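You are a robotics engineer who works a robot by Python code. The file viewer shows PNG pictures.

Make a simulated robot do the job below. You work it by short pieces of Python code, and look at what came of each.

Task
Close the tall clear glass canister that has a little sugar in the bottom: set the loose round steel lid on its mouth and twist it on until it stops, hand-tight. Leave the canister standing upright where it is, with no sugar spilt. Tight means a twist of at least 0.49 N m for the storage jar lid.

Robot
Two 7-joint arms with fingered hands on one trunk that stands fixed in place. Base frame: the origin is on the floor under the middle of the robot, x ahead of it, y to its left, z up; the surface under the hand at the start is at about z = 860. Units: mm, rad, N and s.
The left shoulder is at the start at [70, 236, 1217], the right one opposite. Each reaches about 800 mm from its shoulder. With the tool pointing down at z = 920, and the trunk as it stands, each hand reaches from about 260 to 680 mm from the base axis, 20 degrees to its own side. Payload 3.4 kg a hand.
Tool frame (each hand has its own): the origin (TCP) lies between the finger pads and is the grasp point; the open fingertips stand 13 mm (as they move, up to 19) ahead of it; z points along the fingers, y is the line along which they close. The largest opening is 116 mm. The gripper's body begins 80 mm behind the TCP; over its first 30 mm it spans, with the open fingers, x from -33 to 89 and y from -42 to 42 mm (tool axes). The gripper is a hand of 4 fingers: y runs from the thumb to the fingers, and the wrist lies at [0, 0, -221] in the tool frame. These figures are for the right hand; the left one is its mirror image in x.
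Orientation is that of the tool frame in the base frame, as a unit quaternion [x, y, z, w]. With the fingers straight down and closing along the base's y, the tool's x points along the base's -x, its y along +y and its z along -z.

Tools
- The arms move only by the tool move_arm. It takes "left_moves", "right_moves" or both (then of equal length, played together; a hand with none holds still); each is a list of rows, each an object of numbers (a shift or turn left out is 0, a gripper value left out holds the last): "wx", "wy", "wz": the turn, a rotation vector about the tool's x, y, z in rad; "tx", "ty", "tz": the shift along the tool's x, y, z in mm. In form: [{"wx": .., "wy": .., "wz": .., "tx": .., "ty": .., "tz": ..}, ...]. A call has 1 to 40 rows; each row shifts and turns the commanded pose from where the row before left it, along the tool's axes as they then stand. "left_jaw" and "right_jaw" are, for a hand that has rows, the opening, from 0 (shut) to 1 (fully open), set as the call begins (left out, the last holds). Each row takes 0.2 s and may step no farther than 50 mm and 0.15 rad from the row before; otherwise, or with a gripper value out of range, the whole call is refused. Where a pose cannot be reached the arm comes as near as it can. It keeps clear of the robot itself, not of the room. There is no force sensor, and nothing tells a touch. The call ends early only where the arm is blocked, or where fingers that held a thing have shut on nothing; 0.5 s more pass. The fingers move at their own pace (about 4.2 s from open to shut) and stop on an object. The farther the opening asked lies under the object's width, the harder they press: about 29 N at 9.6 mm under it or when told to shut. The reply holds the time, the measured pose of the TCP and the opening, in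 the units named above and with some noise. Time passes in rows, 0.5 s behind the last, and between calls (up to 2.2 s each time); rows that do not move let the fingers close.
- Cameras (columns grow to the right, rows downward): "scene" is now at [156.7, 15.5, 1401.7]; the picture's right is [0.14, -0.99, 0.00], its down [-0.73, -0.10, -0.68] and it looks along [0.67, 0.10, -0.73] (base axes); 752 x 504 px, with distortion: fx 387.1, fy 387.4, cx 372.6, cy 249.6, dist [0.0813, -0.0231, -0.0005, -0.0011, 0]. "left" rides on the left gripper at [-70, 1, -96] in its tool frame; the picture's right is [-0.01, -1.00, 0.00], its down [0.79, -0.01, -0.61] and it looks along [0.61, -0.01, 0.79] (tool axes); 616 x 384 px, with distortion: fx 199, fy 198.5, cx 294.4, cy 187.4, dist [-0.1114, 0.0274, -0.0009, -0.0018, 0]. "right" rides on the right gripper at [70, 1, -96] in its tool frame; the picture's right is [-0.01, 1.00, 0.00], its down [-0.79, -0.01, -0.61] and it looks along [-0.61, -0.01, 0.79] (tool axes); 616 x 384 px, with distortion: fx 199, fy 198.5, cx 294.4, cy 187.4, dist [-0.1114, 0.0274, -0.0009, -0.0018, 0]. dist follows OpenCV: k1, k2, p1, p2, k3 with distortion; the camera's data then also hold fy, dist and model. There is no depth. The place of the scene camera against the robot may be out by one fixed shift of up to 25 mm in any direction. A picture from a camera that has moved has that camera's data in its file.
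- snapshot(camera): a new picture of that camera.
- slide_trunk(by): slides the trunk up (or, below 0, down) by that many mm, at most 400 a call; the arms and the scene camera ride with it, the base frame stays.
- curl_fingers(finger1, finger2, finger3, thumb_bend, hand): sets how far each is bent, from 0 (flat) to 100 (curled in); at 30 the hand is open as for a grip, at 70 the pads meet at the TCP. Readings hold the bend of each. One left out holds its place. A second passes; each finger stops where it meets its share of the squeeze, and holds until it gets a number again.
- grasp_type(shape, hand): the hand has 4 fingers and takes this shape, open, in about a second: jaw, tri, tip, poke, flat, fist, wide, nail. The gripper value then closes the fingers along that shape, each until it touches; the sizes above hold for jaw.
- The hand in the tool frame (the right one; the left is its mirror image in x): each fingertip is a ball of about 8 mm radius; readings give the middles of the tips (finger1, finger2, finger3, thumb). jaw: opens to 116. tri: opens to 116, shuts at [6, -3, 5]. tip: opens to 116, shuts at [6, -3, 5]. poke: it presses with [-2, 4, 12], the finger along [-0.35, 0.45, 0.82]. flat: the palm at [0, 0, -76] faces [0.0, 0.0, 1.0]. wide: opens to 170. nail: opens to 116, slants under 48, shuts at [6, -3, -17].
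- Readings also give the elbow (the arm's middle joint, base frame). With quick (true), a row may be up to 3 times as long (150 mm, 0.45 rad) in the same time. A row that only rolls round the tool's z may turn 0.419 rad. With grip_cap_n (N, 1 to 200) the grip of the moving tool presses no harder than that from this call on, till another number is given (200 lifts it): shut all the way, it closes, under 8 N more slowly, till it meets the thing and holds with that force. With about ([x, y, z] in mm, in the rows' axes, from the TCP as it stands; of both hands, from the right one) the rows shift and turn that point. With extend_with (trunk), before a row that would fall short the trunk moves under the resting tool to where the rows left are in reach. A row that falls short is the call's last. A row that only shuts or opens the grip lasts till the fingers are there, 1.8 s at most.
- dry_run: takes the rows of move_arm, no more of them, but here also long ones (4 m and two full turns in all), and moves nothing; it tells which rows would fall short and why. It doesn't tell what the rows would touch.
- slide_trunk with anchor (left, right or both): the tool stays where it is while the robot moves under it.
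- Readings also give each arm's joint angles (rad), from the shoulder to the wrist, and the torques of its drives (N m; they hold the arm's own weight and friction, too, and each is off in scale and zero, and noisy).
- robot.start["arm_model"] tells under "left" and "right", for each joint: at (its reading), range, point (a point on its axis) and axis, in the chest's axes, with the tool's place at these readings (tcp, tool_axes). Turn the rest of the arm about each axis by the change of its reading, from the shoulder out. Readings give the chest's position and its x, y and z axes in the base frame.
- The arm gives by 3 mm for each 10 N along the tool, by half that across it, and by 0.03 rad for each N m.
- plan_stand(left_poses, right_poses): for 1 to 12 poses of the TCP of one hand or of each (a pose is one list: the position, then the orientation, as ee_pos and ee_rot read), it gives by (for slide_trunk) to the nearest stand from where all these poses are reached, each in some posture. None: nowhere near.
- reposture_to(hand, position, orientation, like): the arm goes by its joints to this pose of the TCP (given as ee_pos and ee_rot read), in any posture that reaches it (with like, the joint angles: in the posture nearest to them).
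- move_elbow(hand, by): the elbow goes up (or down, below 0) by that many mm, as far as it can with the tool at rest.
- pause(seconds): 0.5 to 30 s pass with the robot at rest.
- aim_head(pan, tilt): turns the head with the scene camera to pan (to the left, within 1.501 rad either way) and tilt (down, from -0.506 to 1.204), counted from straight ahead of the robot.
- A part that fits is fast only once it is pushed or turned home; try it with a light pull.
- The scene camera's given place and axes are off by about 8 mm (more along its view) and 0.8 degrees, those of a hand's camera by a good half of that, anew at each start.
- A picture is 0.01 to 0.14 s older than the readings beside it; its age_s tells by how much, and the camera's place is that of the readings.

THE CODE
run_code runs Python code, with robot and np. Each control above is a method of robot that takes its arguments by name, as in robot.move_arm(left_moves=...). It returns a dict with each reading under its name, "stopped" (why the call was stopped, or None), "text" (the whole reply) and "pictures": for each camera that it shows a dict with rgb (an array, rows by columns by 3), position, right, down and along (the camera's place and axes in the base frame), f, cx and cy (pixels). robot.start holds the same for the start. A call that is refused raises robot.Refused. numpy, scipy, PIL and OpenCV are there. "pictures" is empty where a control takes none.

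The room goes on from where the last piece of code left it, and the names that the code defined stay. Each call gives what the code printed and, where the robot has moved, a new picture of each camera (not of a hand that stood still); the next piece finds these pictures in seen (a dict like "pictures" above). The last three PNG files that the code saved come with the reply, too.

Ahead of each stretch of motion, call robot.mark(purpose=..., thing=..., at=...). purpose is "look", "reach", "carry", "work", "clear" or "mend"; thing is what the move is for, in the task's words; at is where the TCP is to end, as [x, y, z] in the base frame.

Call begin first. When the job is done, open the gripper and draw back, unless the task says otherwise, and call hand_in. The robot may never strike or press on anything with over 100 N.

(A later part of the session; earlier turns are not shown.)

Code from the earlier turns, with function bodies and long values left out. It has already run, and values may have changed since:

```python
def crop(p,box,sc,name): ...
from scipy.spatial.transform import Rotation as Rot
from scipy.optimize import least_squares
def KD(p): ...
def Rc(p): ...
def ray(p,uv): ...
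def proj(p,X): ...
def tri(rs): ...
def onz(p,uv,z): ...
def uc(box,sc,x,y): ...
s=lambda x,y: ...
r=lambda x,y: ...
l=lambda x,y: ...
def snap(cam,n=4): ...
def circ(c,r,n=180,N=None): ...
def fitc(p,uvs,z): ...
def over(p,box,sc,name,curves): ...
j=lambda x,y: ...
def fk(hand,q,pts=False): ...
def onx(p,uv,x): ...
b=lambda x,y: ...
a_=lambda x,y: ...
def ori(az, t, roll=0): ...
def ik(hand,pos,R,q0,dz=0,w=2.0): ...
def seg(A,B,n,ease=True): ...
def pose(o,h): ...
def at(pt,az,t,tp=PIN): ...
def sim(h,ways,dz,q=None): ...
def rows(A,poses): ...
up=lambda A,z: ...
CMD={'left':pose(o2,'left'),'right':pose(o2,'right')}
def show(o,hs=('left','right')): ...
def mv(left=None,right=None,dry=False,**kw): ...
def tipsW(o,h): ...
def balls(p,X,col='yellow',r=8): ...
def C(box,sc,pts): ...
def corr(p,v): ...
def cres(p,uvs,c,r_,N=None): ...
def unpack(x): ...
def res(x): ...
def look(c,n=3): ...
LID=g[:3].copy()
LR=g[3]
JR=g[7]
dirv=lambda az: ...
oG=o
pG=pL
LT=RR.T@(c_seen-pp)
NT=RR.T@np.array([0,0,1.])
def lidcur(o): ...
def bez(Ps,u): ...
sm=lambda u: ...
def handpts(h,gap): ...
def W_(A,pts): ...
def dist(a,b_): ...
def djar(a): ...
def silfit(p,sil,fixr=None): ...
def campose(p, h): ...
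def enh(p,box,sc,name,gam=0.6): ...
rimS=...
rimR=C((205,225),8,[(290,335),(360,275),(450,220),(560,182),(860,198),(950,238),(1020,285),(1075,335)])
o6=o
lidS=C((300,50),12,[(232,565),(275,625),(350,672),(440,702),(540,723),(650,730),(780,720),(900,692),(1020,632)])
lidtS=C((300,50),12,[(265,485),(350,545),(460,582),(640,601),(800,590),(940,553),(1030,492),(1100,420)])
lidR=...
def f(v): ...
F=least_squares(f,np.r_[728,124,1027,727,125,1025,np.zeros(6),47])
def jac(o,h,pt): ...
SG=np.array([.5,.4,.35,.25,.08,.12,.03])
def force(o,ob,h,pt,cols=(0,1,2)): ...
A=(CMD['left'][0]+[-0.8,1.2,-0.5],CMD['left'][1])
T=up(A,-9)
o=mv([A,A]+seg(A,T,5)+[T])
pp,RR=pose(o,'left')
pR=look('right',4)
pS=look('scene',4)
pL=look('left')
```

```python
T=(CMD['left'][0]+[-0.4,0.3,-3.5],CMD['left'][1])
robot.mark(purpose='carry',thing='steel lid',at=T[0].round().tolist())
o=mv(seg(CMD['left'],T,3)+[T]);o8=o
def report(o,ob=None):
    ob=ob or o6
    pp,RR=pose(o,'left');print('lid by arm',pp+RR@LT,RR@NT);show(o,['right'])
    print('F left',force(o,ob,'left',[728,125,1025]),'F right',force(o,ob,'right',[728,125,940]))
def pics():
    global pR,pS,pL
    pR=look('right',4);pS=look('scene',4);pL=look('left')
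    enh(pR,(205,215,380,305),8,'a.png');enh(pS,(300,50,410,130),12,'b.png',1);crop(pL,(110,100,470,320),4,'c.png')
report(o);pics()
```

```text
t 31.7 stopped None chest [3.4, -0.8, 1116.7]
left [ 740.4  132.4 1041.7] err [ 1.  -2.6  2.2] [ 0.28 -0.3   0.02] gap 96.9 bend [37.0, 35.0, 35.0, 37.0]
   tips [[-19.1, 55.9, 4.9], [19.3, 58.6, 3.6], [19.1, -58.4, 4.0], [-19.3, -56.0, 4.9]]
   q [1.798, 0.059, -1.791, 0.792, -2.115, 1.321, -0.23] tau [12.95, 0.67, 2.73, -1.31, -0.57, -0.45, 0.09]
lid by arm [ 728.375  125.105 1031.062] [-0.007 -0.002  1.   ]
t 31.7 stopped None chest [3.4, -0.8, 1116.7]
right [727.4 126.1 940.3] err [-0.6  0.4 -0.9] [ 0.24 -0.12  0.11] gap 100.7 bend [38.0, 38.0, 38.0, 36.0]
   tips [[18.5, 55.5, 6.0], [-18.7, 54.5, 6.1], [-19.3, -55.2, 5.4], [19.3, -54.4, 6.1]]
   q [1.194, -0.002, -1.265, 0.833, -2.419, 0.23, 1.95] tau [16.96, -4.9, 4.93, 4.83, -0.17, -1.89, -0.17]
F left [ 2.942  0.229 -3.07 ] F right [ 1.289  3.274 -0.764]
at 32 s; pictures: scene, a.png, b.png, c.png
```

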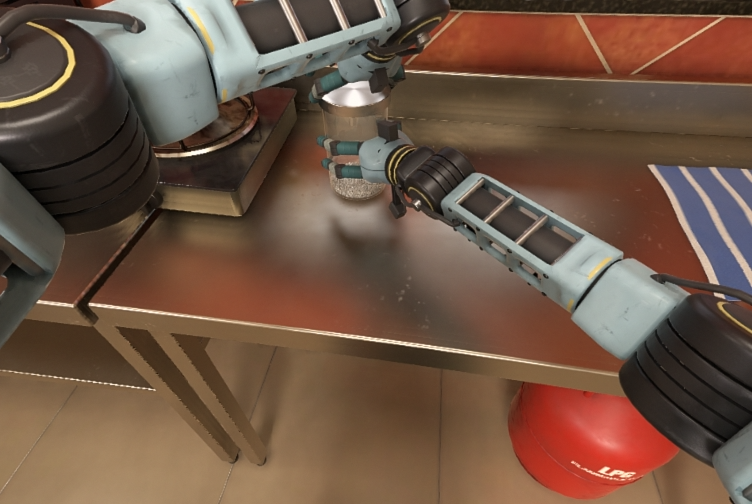

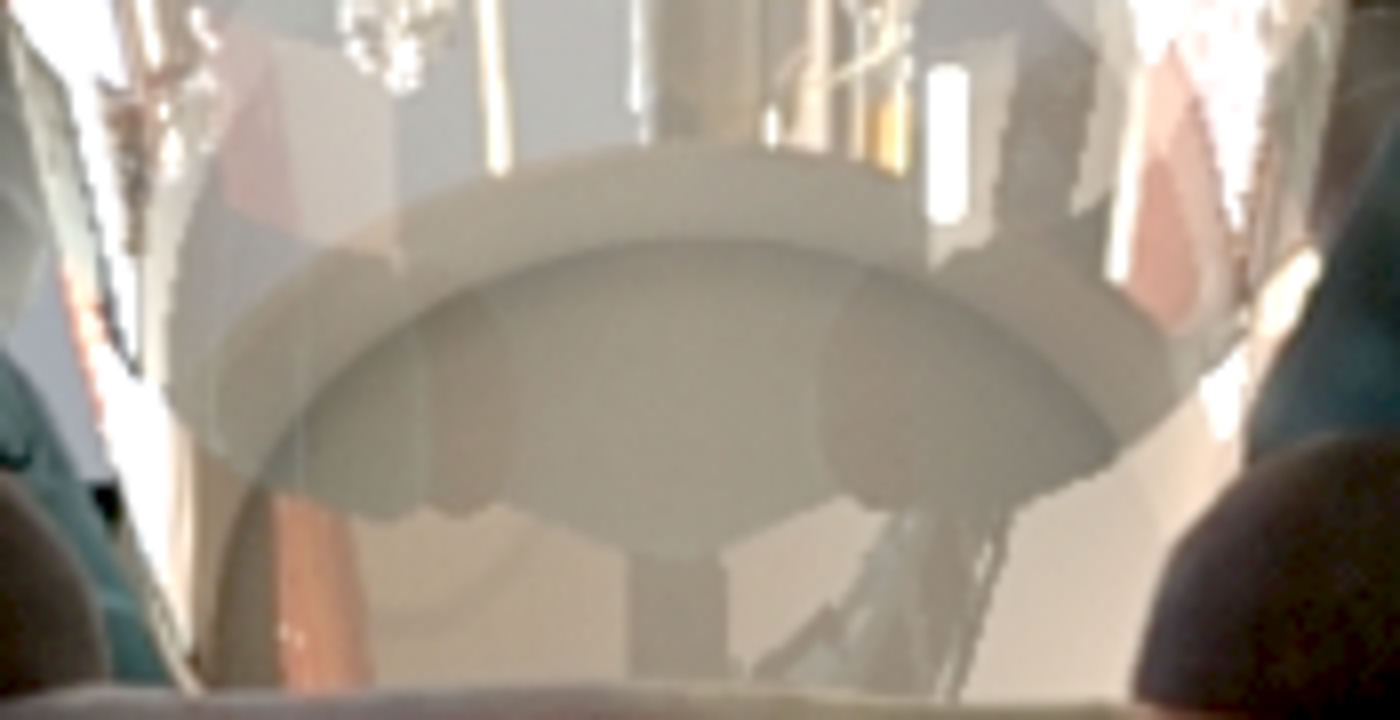

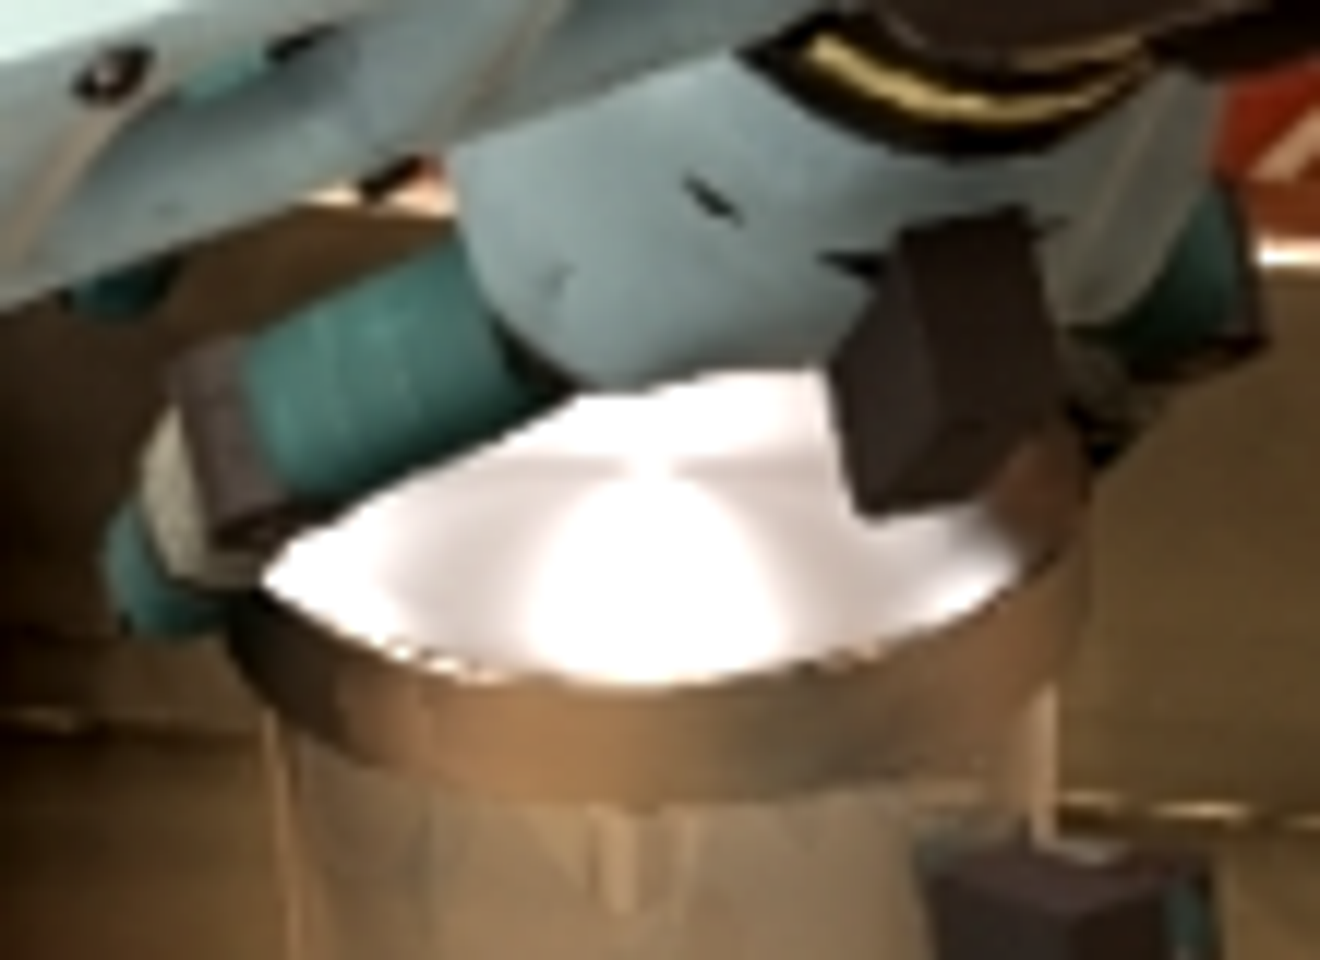

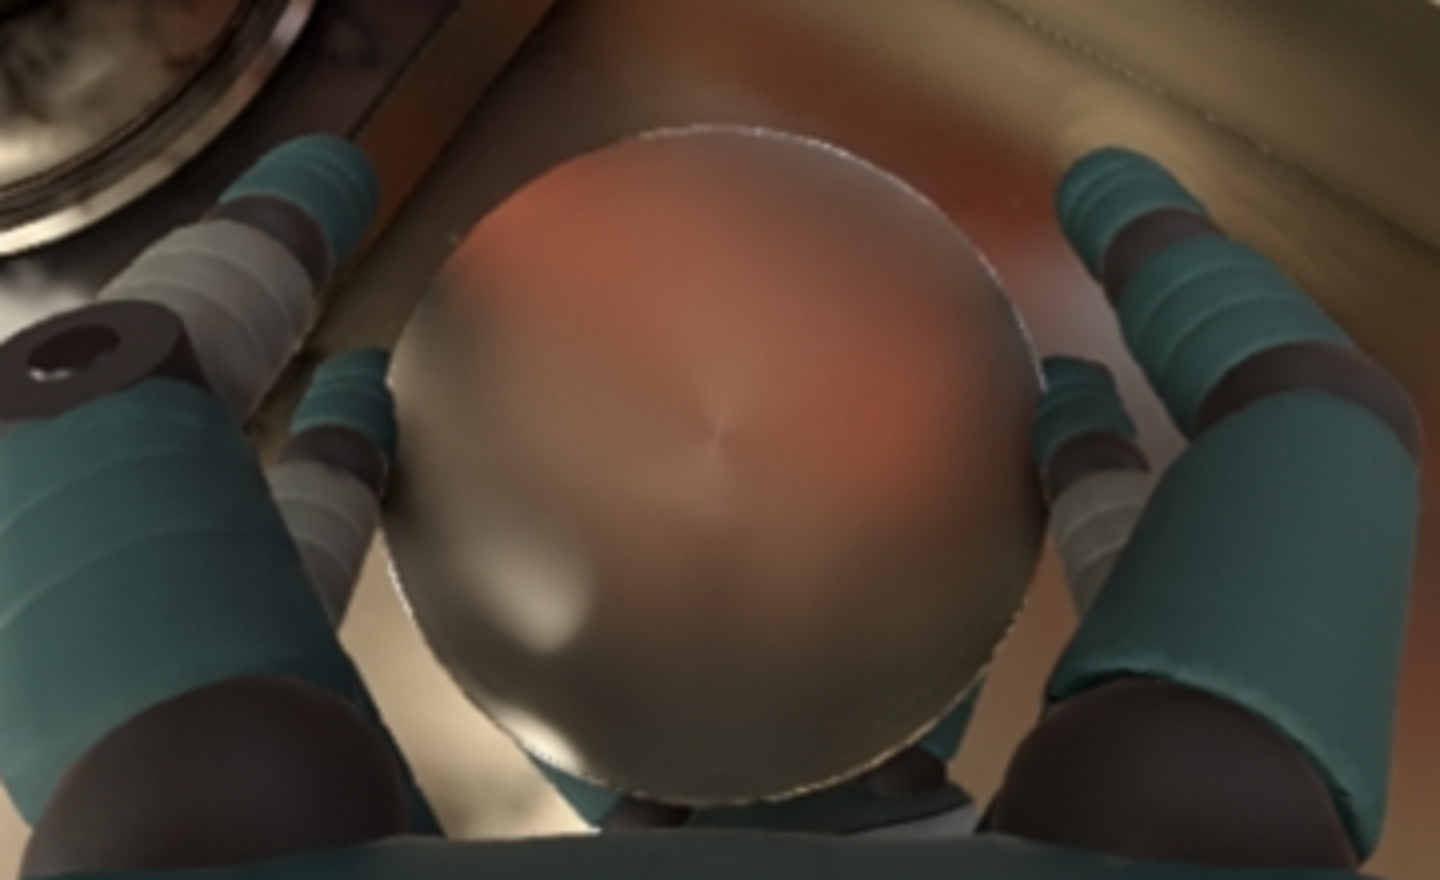

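```python
def lid_in_tool(pix,depth_ref=None):
    pp,RR=pose(oG,'left');return RR.T@(onz(pG,pix,LID[2])-pp)
LT1=lid_in_tool(uc((110,100),4,716,438));print(LT1,LT)
def turn(A,c,deg,n,dz=0,ease=True):
    out=[]
    for i in range(1,n+1):
        u=i/n
        if ease: u=0.6*u+0.4*(3*u*u-2*u**3)
        Rz=Rot.from_euler('z',deg*u,degrees=True).as_matrix();out.append((c+Rz@(A[0]-c)+[0,0,dz*u],Rz@A[1]))
    return out
c=CMD['left'][0]+CMD['left'][1]@LT1;print(c)
pl=turn(CMD['left'],c,-75,13,-1.0)
mv(pl,dry=True)
robot.mark(purpose='work',thing='steel lid',at=pl[-1][0].round().tolist())
o=mv(pl);report(o);pics();o9=o
```

```text
[17.779  0.455 -4.787] [17.159 -0.317 -4.053]
[ 726.119  127.866 1028.997]
every row is in reach
left fingertips at the last pose, as now bent (base frame): [[787.0, 143.0, 1051.0], [771.0, 163.0, 1022.0], [688.0, 80.0, 1022.0], [708.0, 64.0, 1050.0]]
t 34.9 stopped None chest [4.3, 2.3, 1118.0]
left [ 735.2  115.5 1040.5] err [-1.3 -1.4  2. ] [-0.07 -0.27  0.15] gap 97.0 bend [37.0, 35.0, 35.0, 37.0]
   tips [[-19.1, 55.9, 4.9], [19.3, 58.6, 3.6], [19.1, -58.4, 4.0], [-19.3, -56.0, 4.9]]
   q [1.614, 0.464, -1.391, 0.902, -1.333, 0.93, -2.009] tau [12.31, 1.61, 3.29, -1.1, -0.38, -0.12, -0.14]
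lid by arm [ 725.006  125.23  1029.899] [-0.003  0.004  1.   ]
t 34.9 stopped None chest [4.3, 2.3, 1118.0]
right [726.9 128.2 940.2] err [-1.1  2.5 -1. ] [ 0.24 -0.38  0.03] gap 100.7 bend [38.0, 38.0, 38.0, 36.0]
   tips [[18.5, 55.5, 6.0], [-18.7, 54.5, 6.1], [-19.3, -55.2, 5.4], [19.3, -54.4, 6.1]]
   q [1.189, -0.007, -1.253, 0.829, -2.44, 0.23, 1.955] tau [17.45, -3.57, 5.92, 4.21, -0.23, -1.77, -0.03]
F left [-0.458  0.033 -0.659] F right [0.713 0.567 0.28 ]
at 35 s; pictures: scene, left, a.png, b.png, c.png
```

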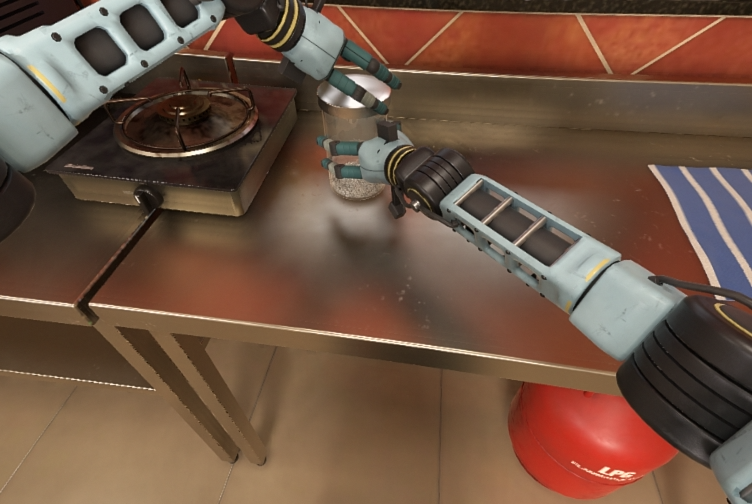

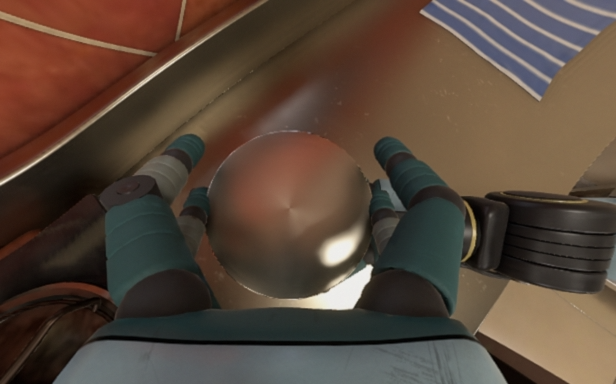

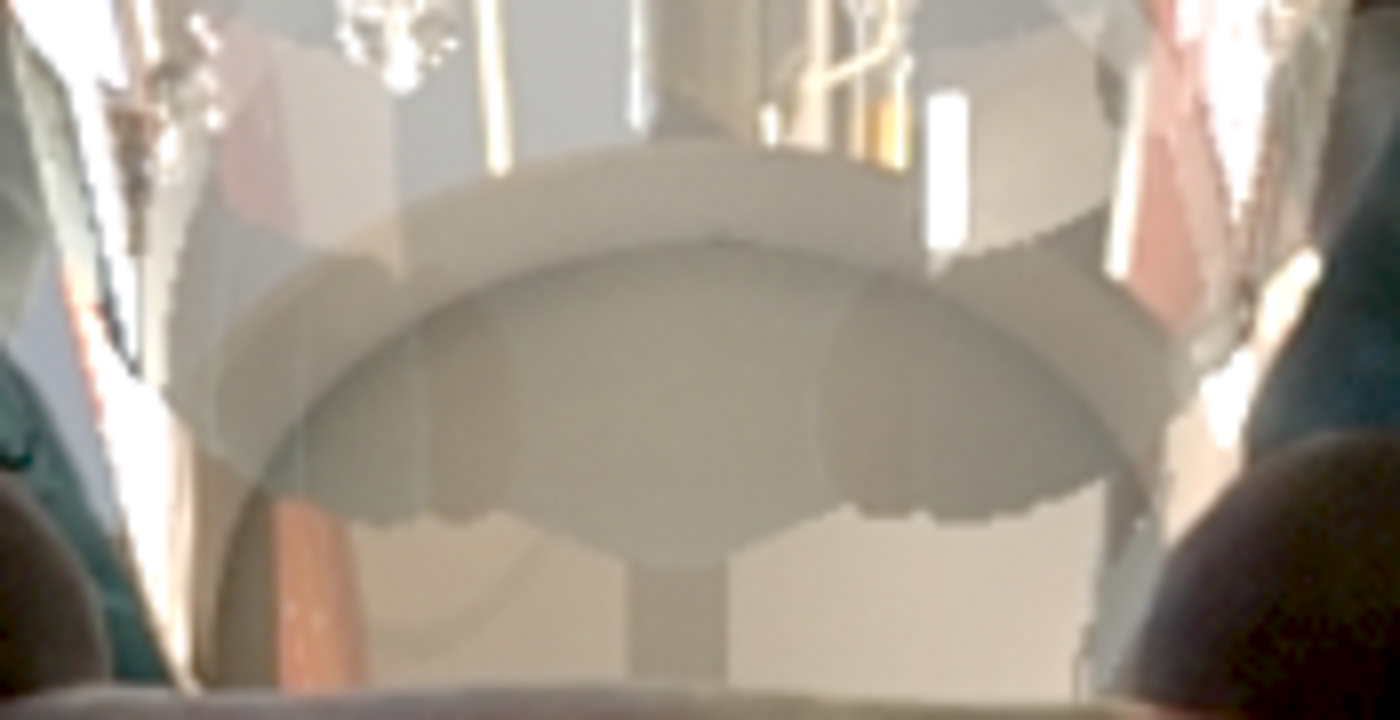

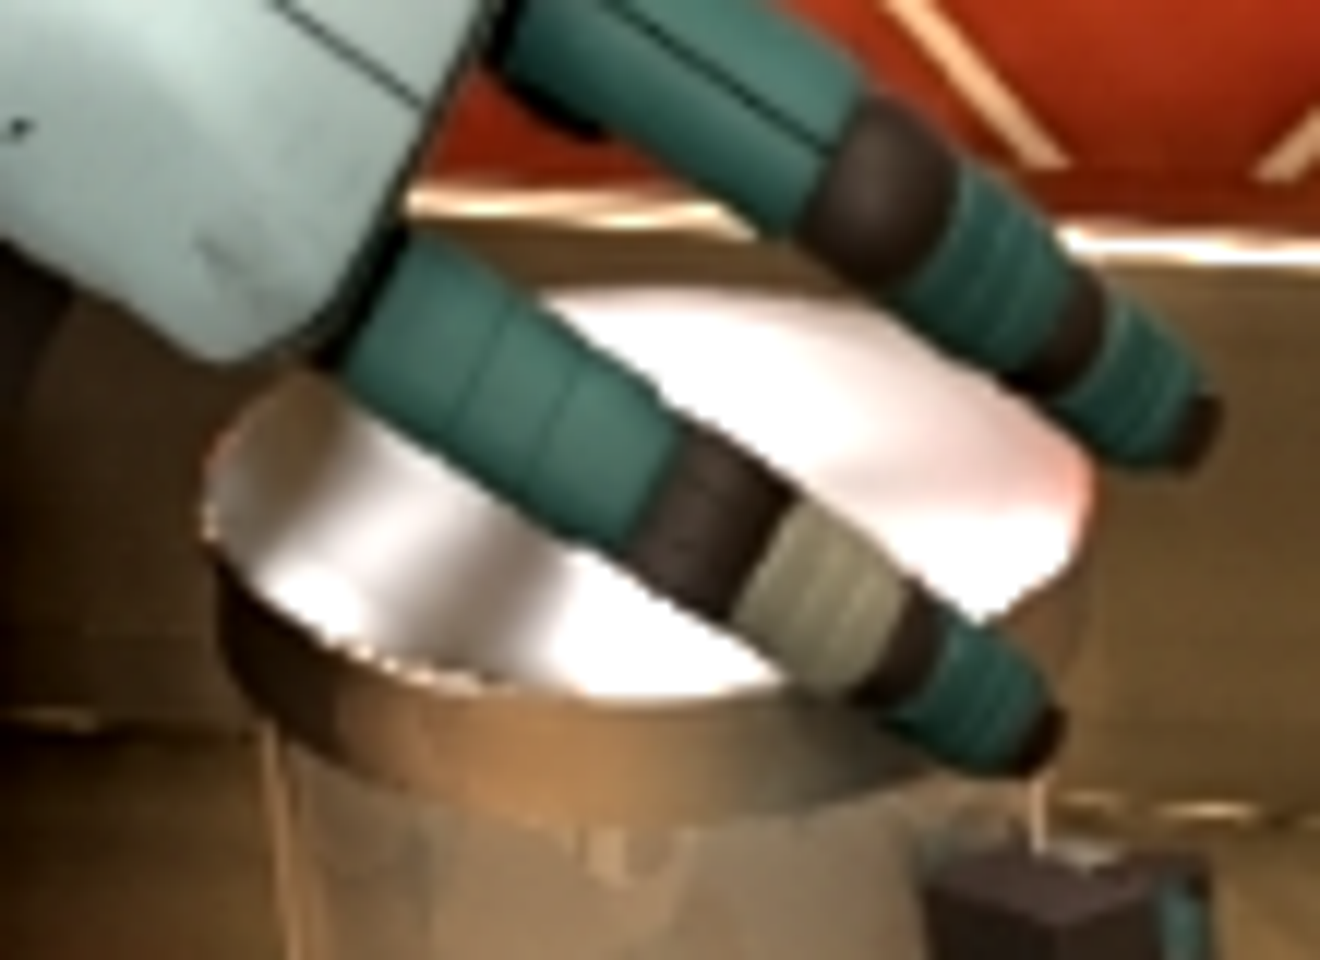

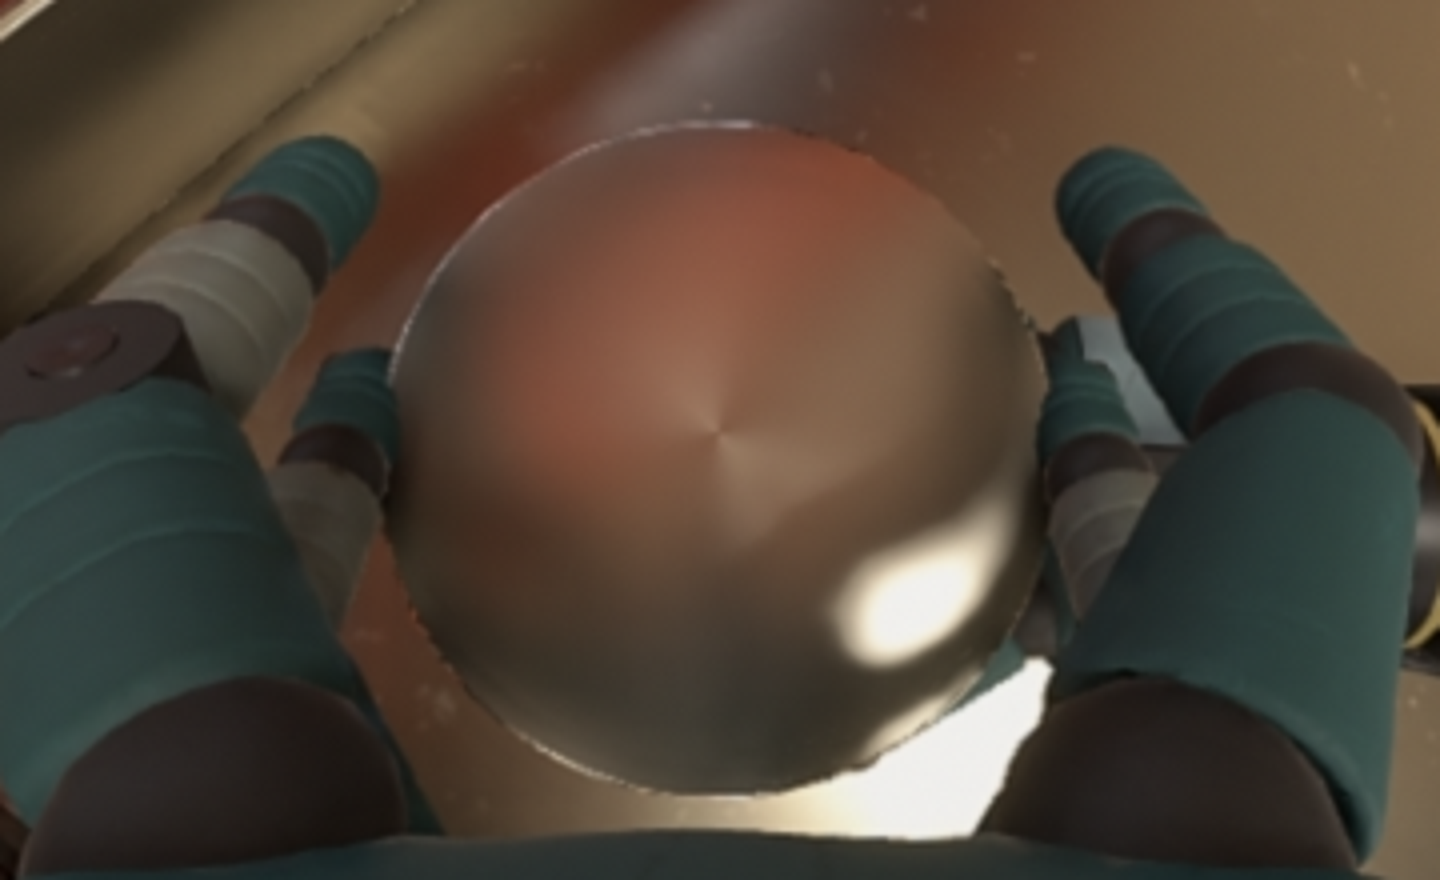

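```python
def azof(R): return np.degrees(np.arctan2(R[1,2],R[0,2]))
def back(az1=32,dz=0.0):
    c=CMD['left'][0]+CMD['left'][1]@LT1
    pl=[CMD['left']]+turn(CMD['left'],c,az1-azof(CMD['left'][1]),12,dz)
    robot.mark(purpose='reach',thing='steel lid',at=pl[-1][0].round().tolist())
    return mv(pl,left_jaw=0.74)
ob1=back();report(ob1);pics()
print(lid_in_tool(uc((110,100),4,716,438)))
```

```text
t 38.5 stopped None chest [4.9, 0.4, 1117.2]
left [ 738.6  132.4 1040.1] err [-0.6 -3.1  1.6] [-0.06 -0.38 -0.05] gap 127.9 bend [25.0, 25.0, 25.0, 31.0]
   tips [[-18.5, 71.5, 2.5], [18.6, 70.7, 2.7], [18.4, -71.2, 2.8], [-18.9, -70.8, 2.5]]
   q [1.799, 0.033, -1.812, 0.757, -2.101, 1.332, -0.206] tau [14.3, 0.52, 2.8, -1.2, -0.73, 0.1, 0.04]
lid by arm [ 726.844  124.64  1029.491] [-0.009  0.004  1.   ]
t 38.5 stopped None chest [4.9, 0.4, 1117.2]
right [726.4 126.4 940.4] err [-1.6  0.7 -0.8] [ 0.26 -0.38  0.18] gap 100.5 bend [38.0, 38.0, 38.0, 36.0]
   tips [[18.5, 55.5, 6.0], [-18.7, 54.5, 6.1], [-19.4, -54.1, 5.9], [18.4, -53.2, 6.1]]
   q [1.189, -0.002, -1.257, 0.84, -2.433, 0.232, 1.953] tau [17.9, -3.48, 6.18, 4.59, -0.29, -1.73, -0.02]
F left [-0.785  0.886 -0.261] F right [-2.015 -1.342  1.374]
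[17.779  0.455 -4.787]
at 38 s; pictures: scene, left, a.png, b.png, c.png
```

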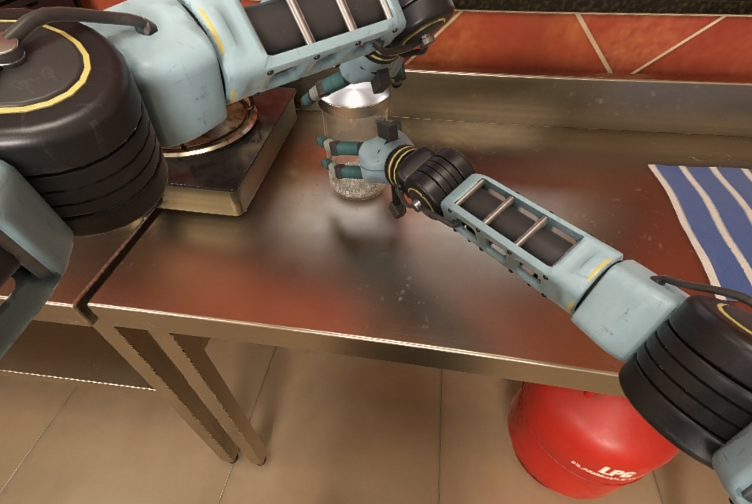

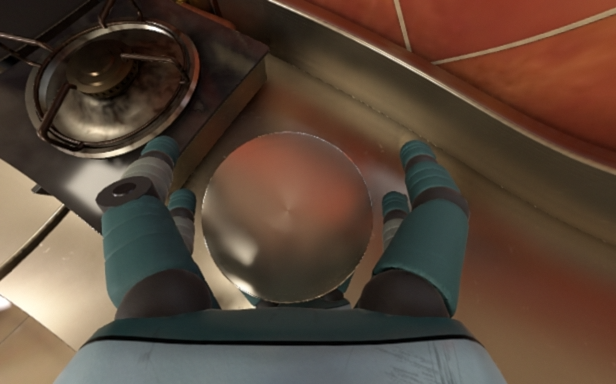

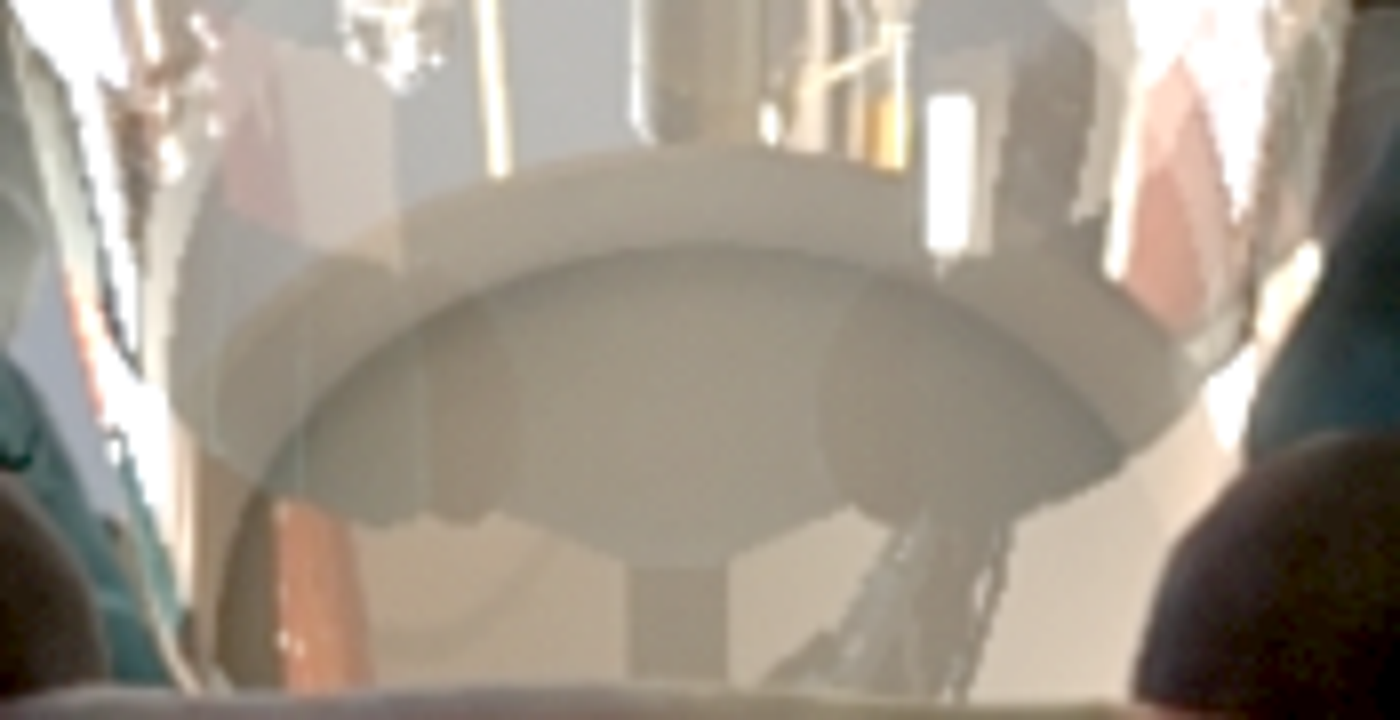

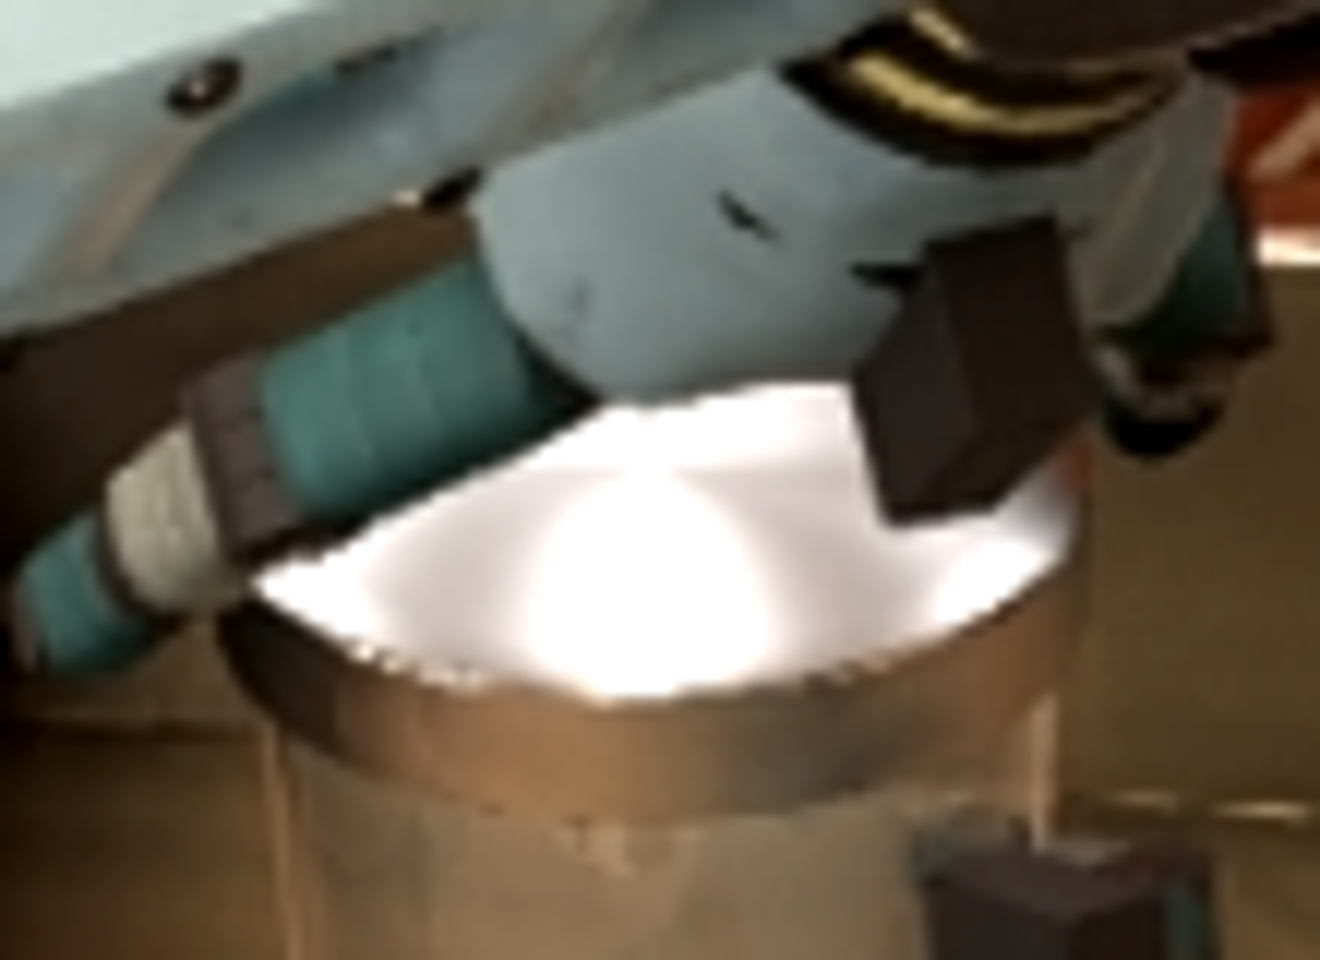

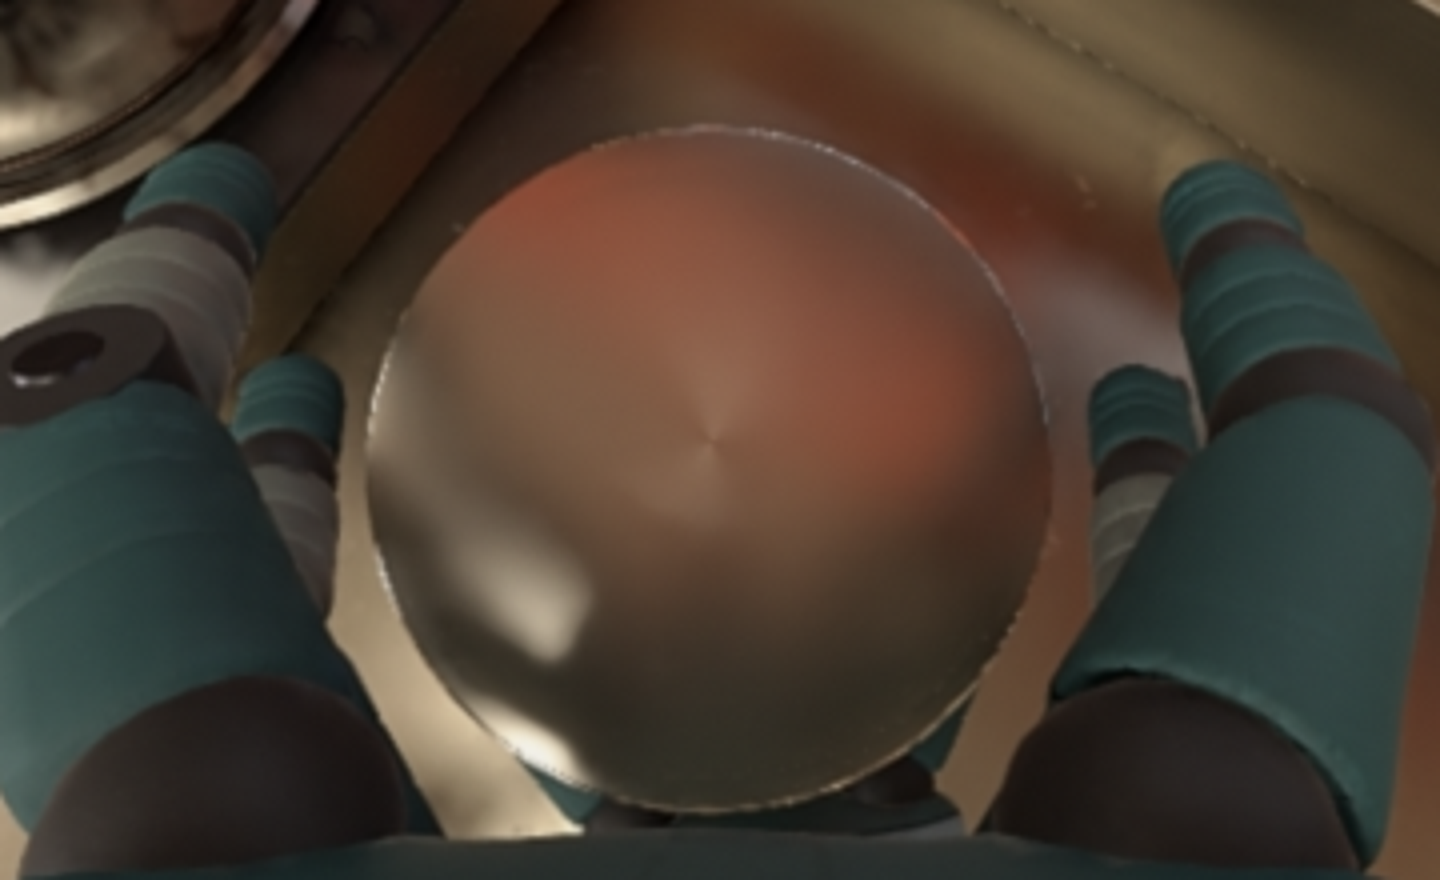

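```python
def stroke(deg=-80,dz=-1.0,jaw=0.57,n=13):
    c=CMD['left'][0]+CMD['left'][1]@LT1
    pl=[CMD['left']]*2+turn(CMD['left'],c,deg,n,dz)
    robot.mark(purpose='work',thing='steel lid',at=pl[-1][0].round().tolist())
    return mv(pl,left_jaw=jaw)
REF=dict(R=pR,S=pS)
o=stroke();report(o);pics()
```

```text
t 42.9 stopped None chest [4.8, 1.2, 1116.4]
left [ 733.8  115.6 1038.5] err [-2.1 -0.7  1. ] [-0.03 -0.09 -0.02] gap 97.6 bend [37.0, 34.0, 34.0, 37.0]
   tips [[-19.2, 55.9, 5.8], [18.8, 60.6, 3.7], [18.6, -59.5, 4.2], [-18.8, -56.1, 4.5]]
   q [1.614, 0.445, -1.389, 0.843, -1.264, 0.962, -2.115] tau [14.91, 0.34, 3.99, 0.22, -0.15, -0.04, 0.0]
lid by arm [ 724.126  125.889 1027.94 ] [0.001 0.003 1.   ]
t 42.9 stopped None chest [4.8, 1.2, 1116.4]
right [728.  128.3 940.3] err [ 0.   2.6 -0.9] [ 0.04 -0.56 -0.04] gap 100.5 bend [38.0, 38.0, 38.0, 36.0]
   tips [[18.5, 55.5, 6.0], [-18.7, 54.5, 6.1], [-19.4, -54.1, 5.9], [18.4, -53.2, 6.1]]
   q [1.187, -0.009, -1.25, 0.831, -2.447, 0.232, 1.955] tau [17.42, -2.45, 6.2, 2.91, -0.21, -1.42, 0.17]
F left [-2.976 -0.722  1.966] F right [ 4.213  0.782 -1.179]
at 43 s; pictures: scene, left, a.png, b.png, c.png
```

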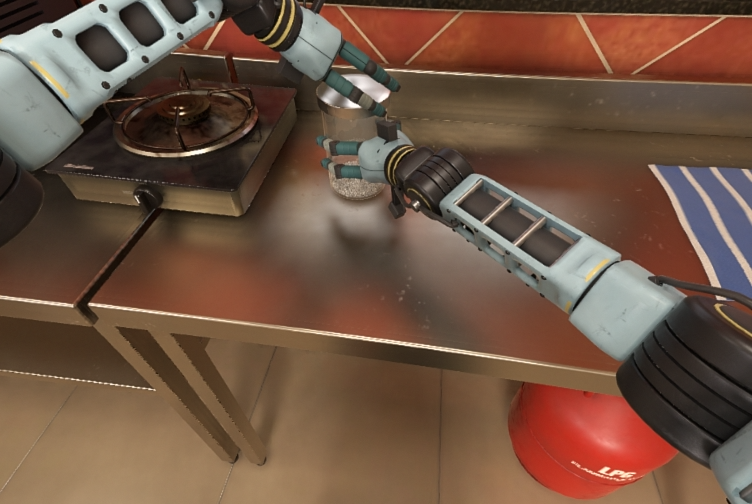

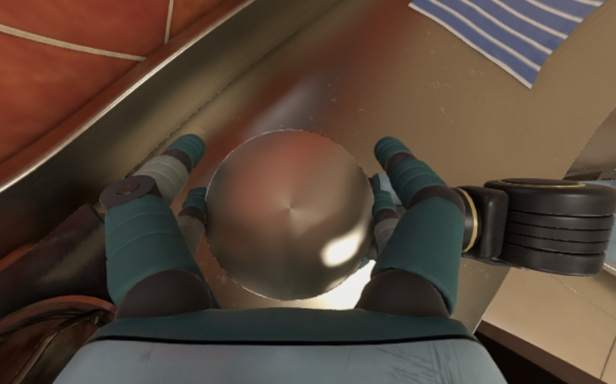

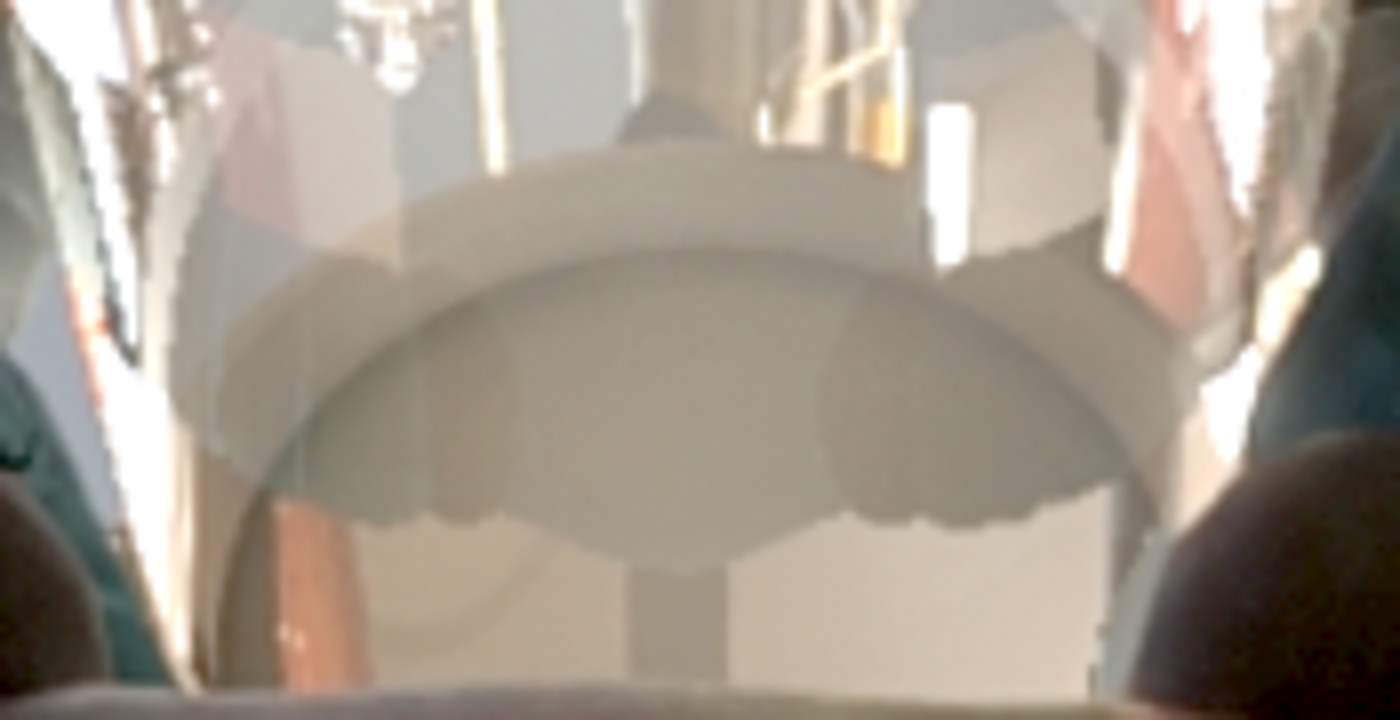

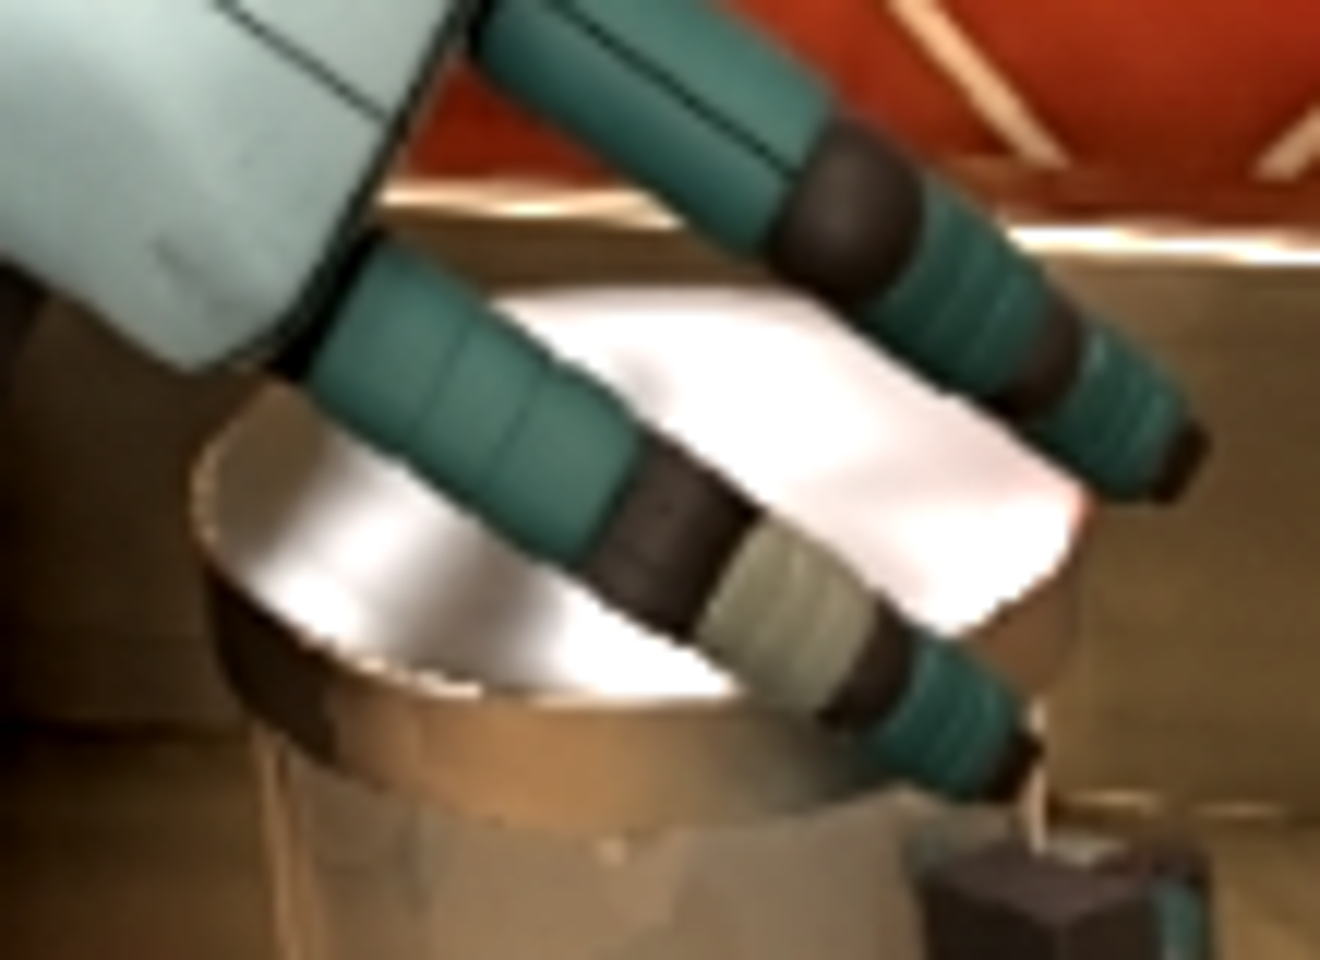

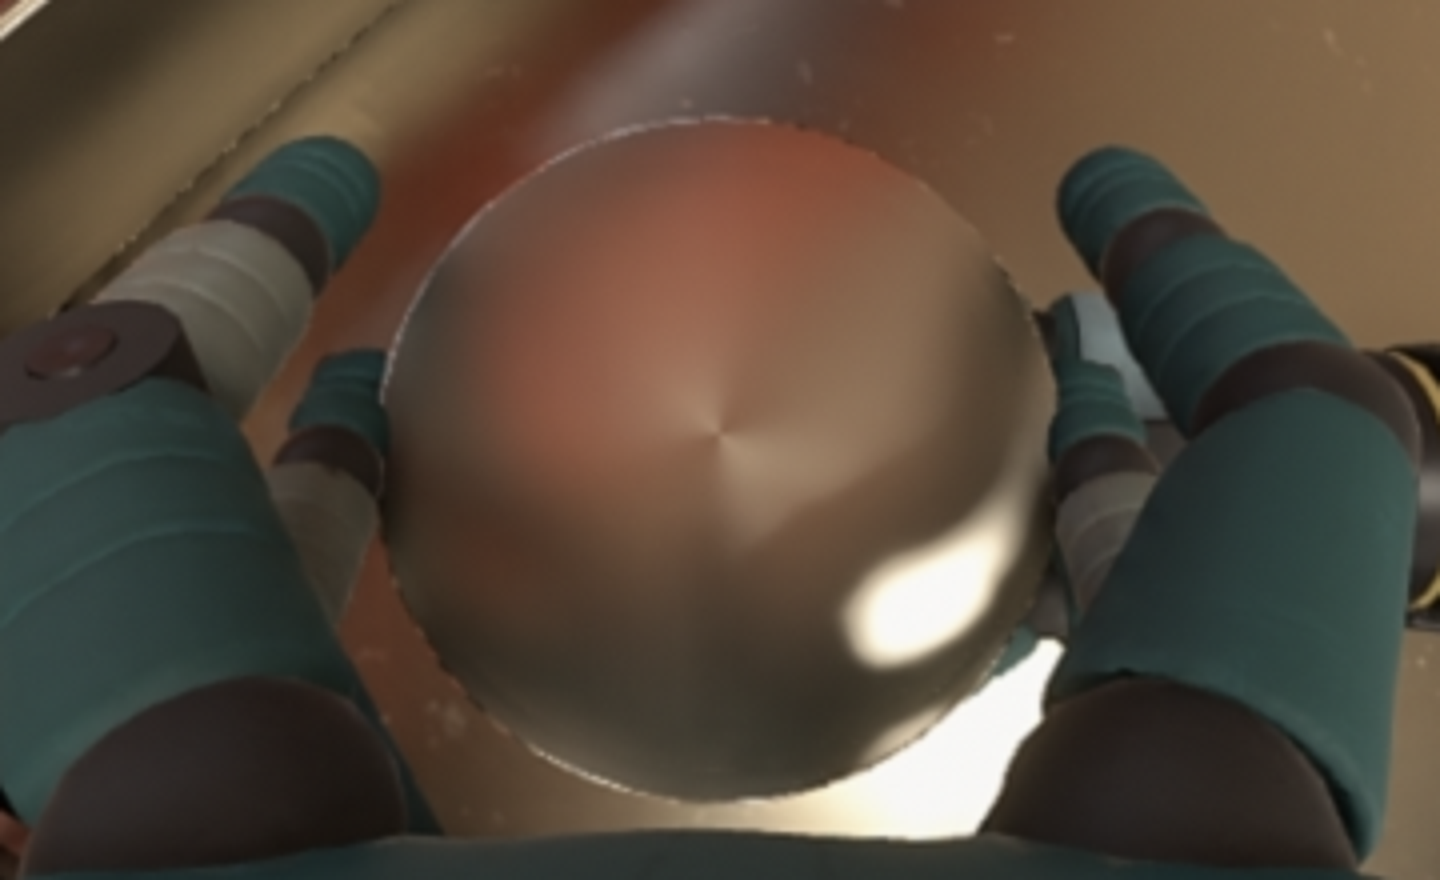

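```python
ob2=back(dz=0.7)
o=stroke();report(o);pics()
```

```text
t 46.7 stopped None chest [5.6, 0.7, 1116.8]
left [ 737.9  133.8 1037.9] err [-1.3 -1.7 -0.3] [ 0.21 -0.19  0.1 ] gap 126.1 bend [25.0, 25.0, 25.0, 31.0]
   tips [[-19.5, 71.5, 2.2], [18.7, 70.9, 2.1], [18.6, -71.3, 2.3], [-19.0, -71.0, 1.9]]
   q [1.815, 0.028, -1.861, 0.759, -2.058, 1.319, -0.197] tau [15.11, 1.37, 2.78, -1.1, -0.69, -0.11, 0.03]
t 51.1 stopped None chest [4.7, 1.3, 1117.4]
left [ 735.9  116.4 1038.4] err [0.  0.1 1.2] [-0.06  0.09  0.19] gap 96.8 bend [37.0, 34.0, 34.0, 37.0]
   tips [[-19.7, 56.4, 5.5], [19.1, 60.4, 4.3], [19.1, -59.7, 3.7], [-18.9, -55.8, 4.6]]
   q [1.621, 0.445, -1.407, 0.84, -1.248, 0.956, -2.115] tau [15.34, 0.56, 4.54, -0.03, -0.13, -0.48, -0.11]
lid by arm [ 726.155  126.648 1027.865] [0.004 0.003 1.   ]
t 51.1 stopped None chest [4.7, 1.3, 1117.4]
right [727.2 129.  940.5] err [-0.8  3.3 -0.7] [ 0.1  -0.26 -0.04] gap 100.5 bend [38.0, 38.0, 38.0, 36.0]
   tips [[18.5, 55.5, 6.0], [-18.7, 54.5, 6.1], [-19.4, -54.1, 5.9], [18.6, -53.8, 6.4]]
   q [1.185, -0.009, -1.244, 0.836, -2.454, 0.241, 1.96] tau [17.53, -3.38, 5.63, 3.54, -0.16, -1.6, -0.01]
F left [-0.932 -1.012  2.792] F right [ 3.975  2.229 -1.161]
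at 51 s; pictures: scene, a.png, b.png, c.png
```

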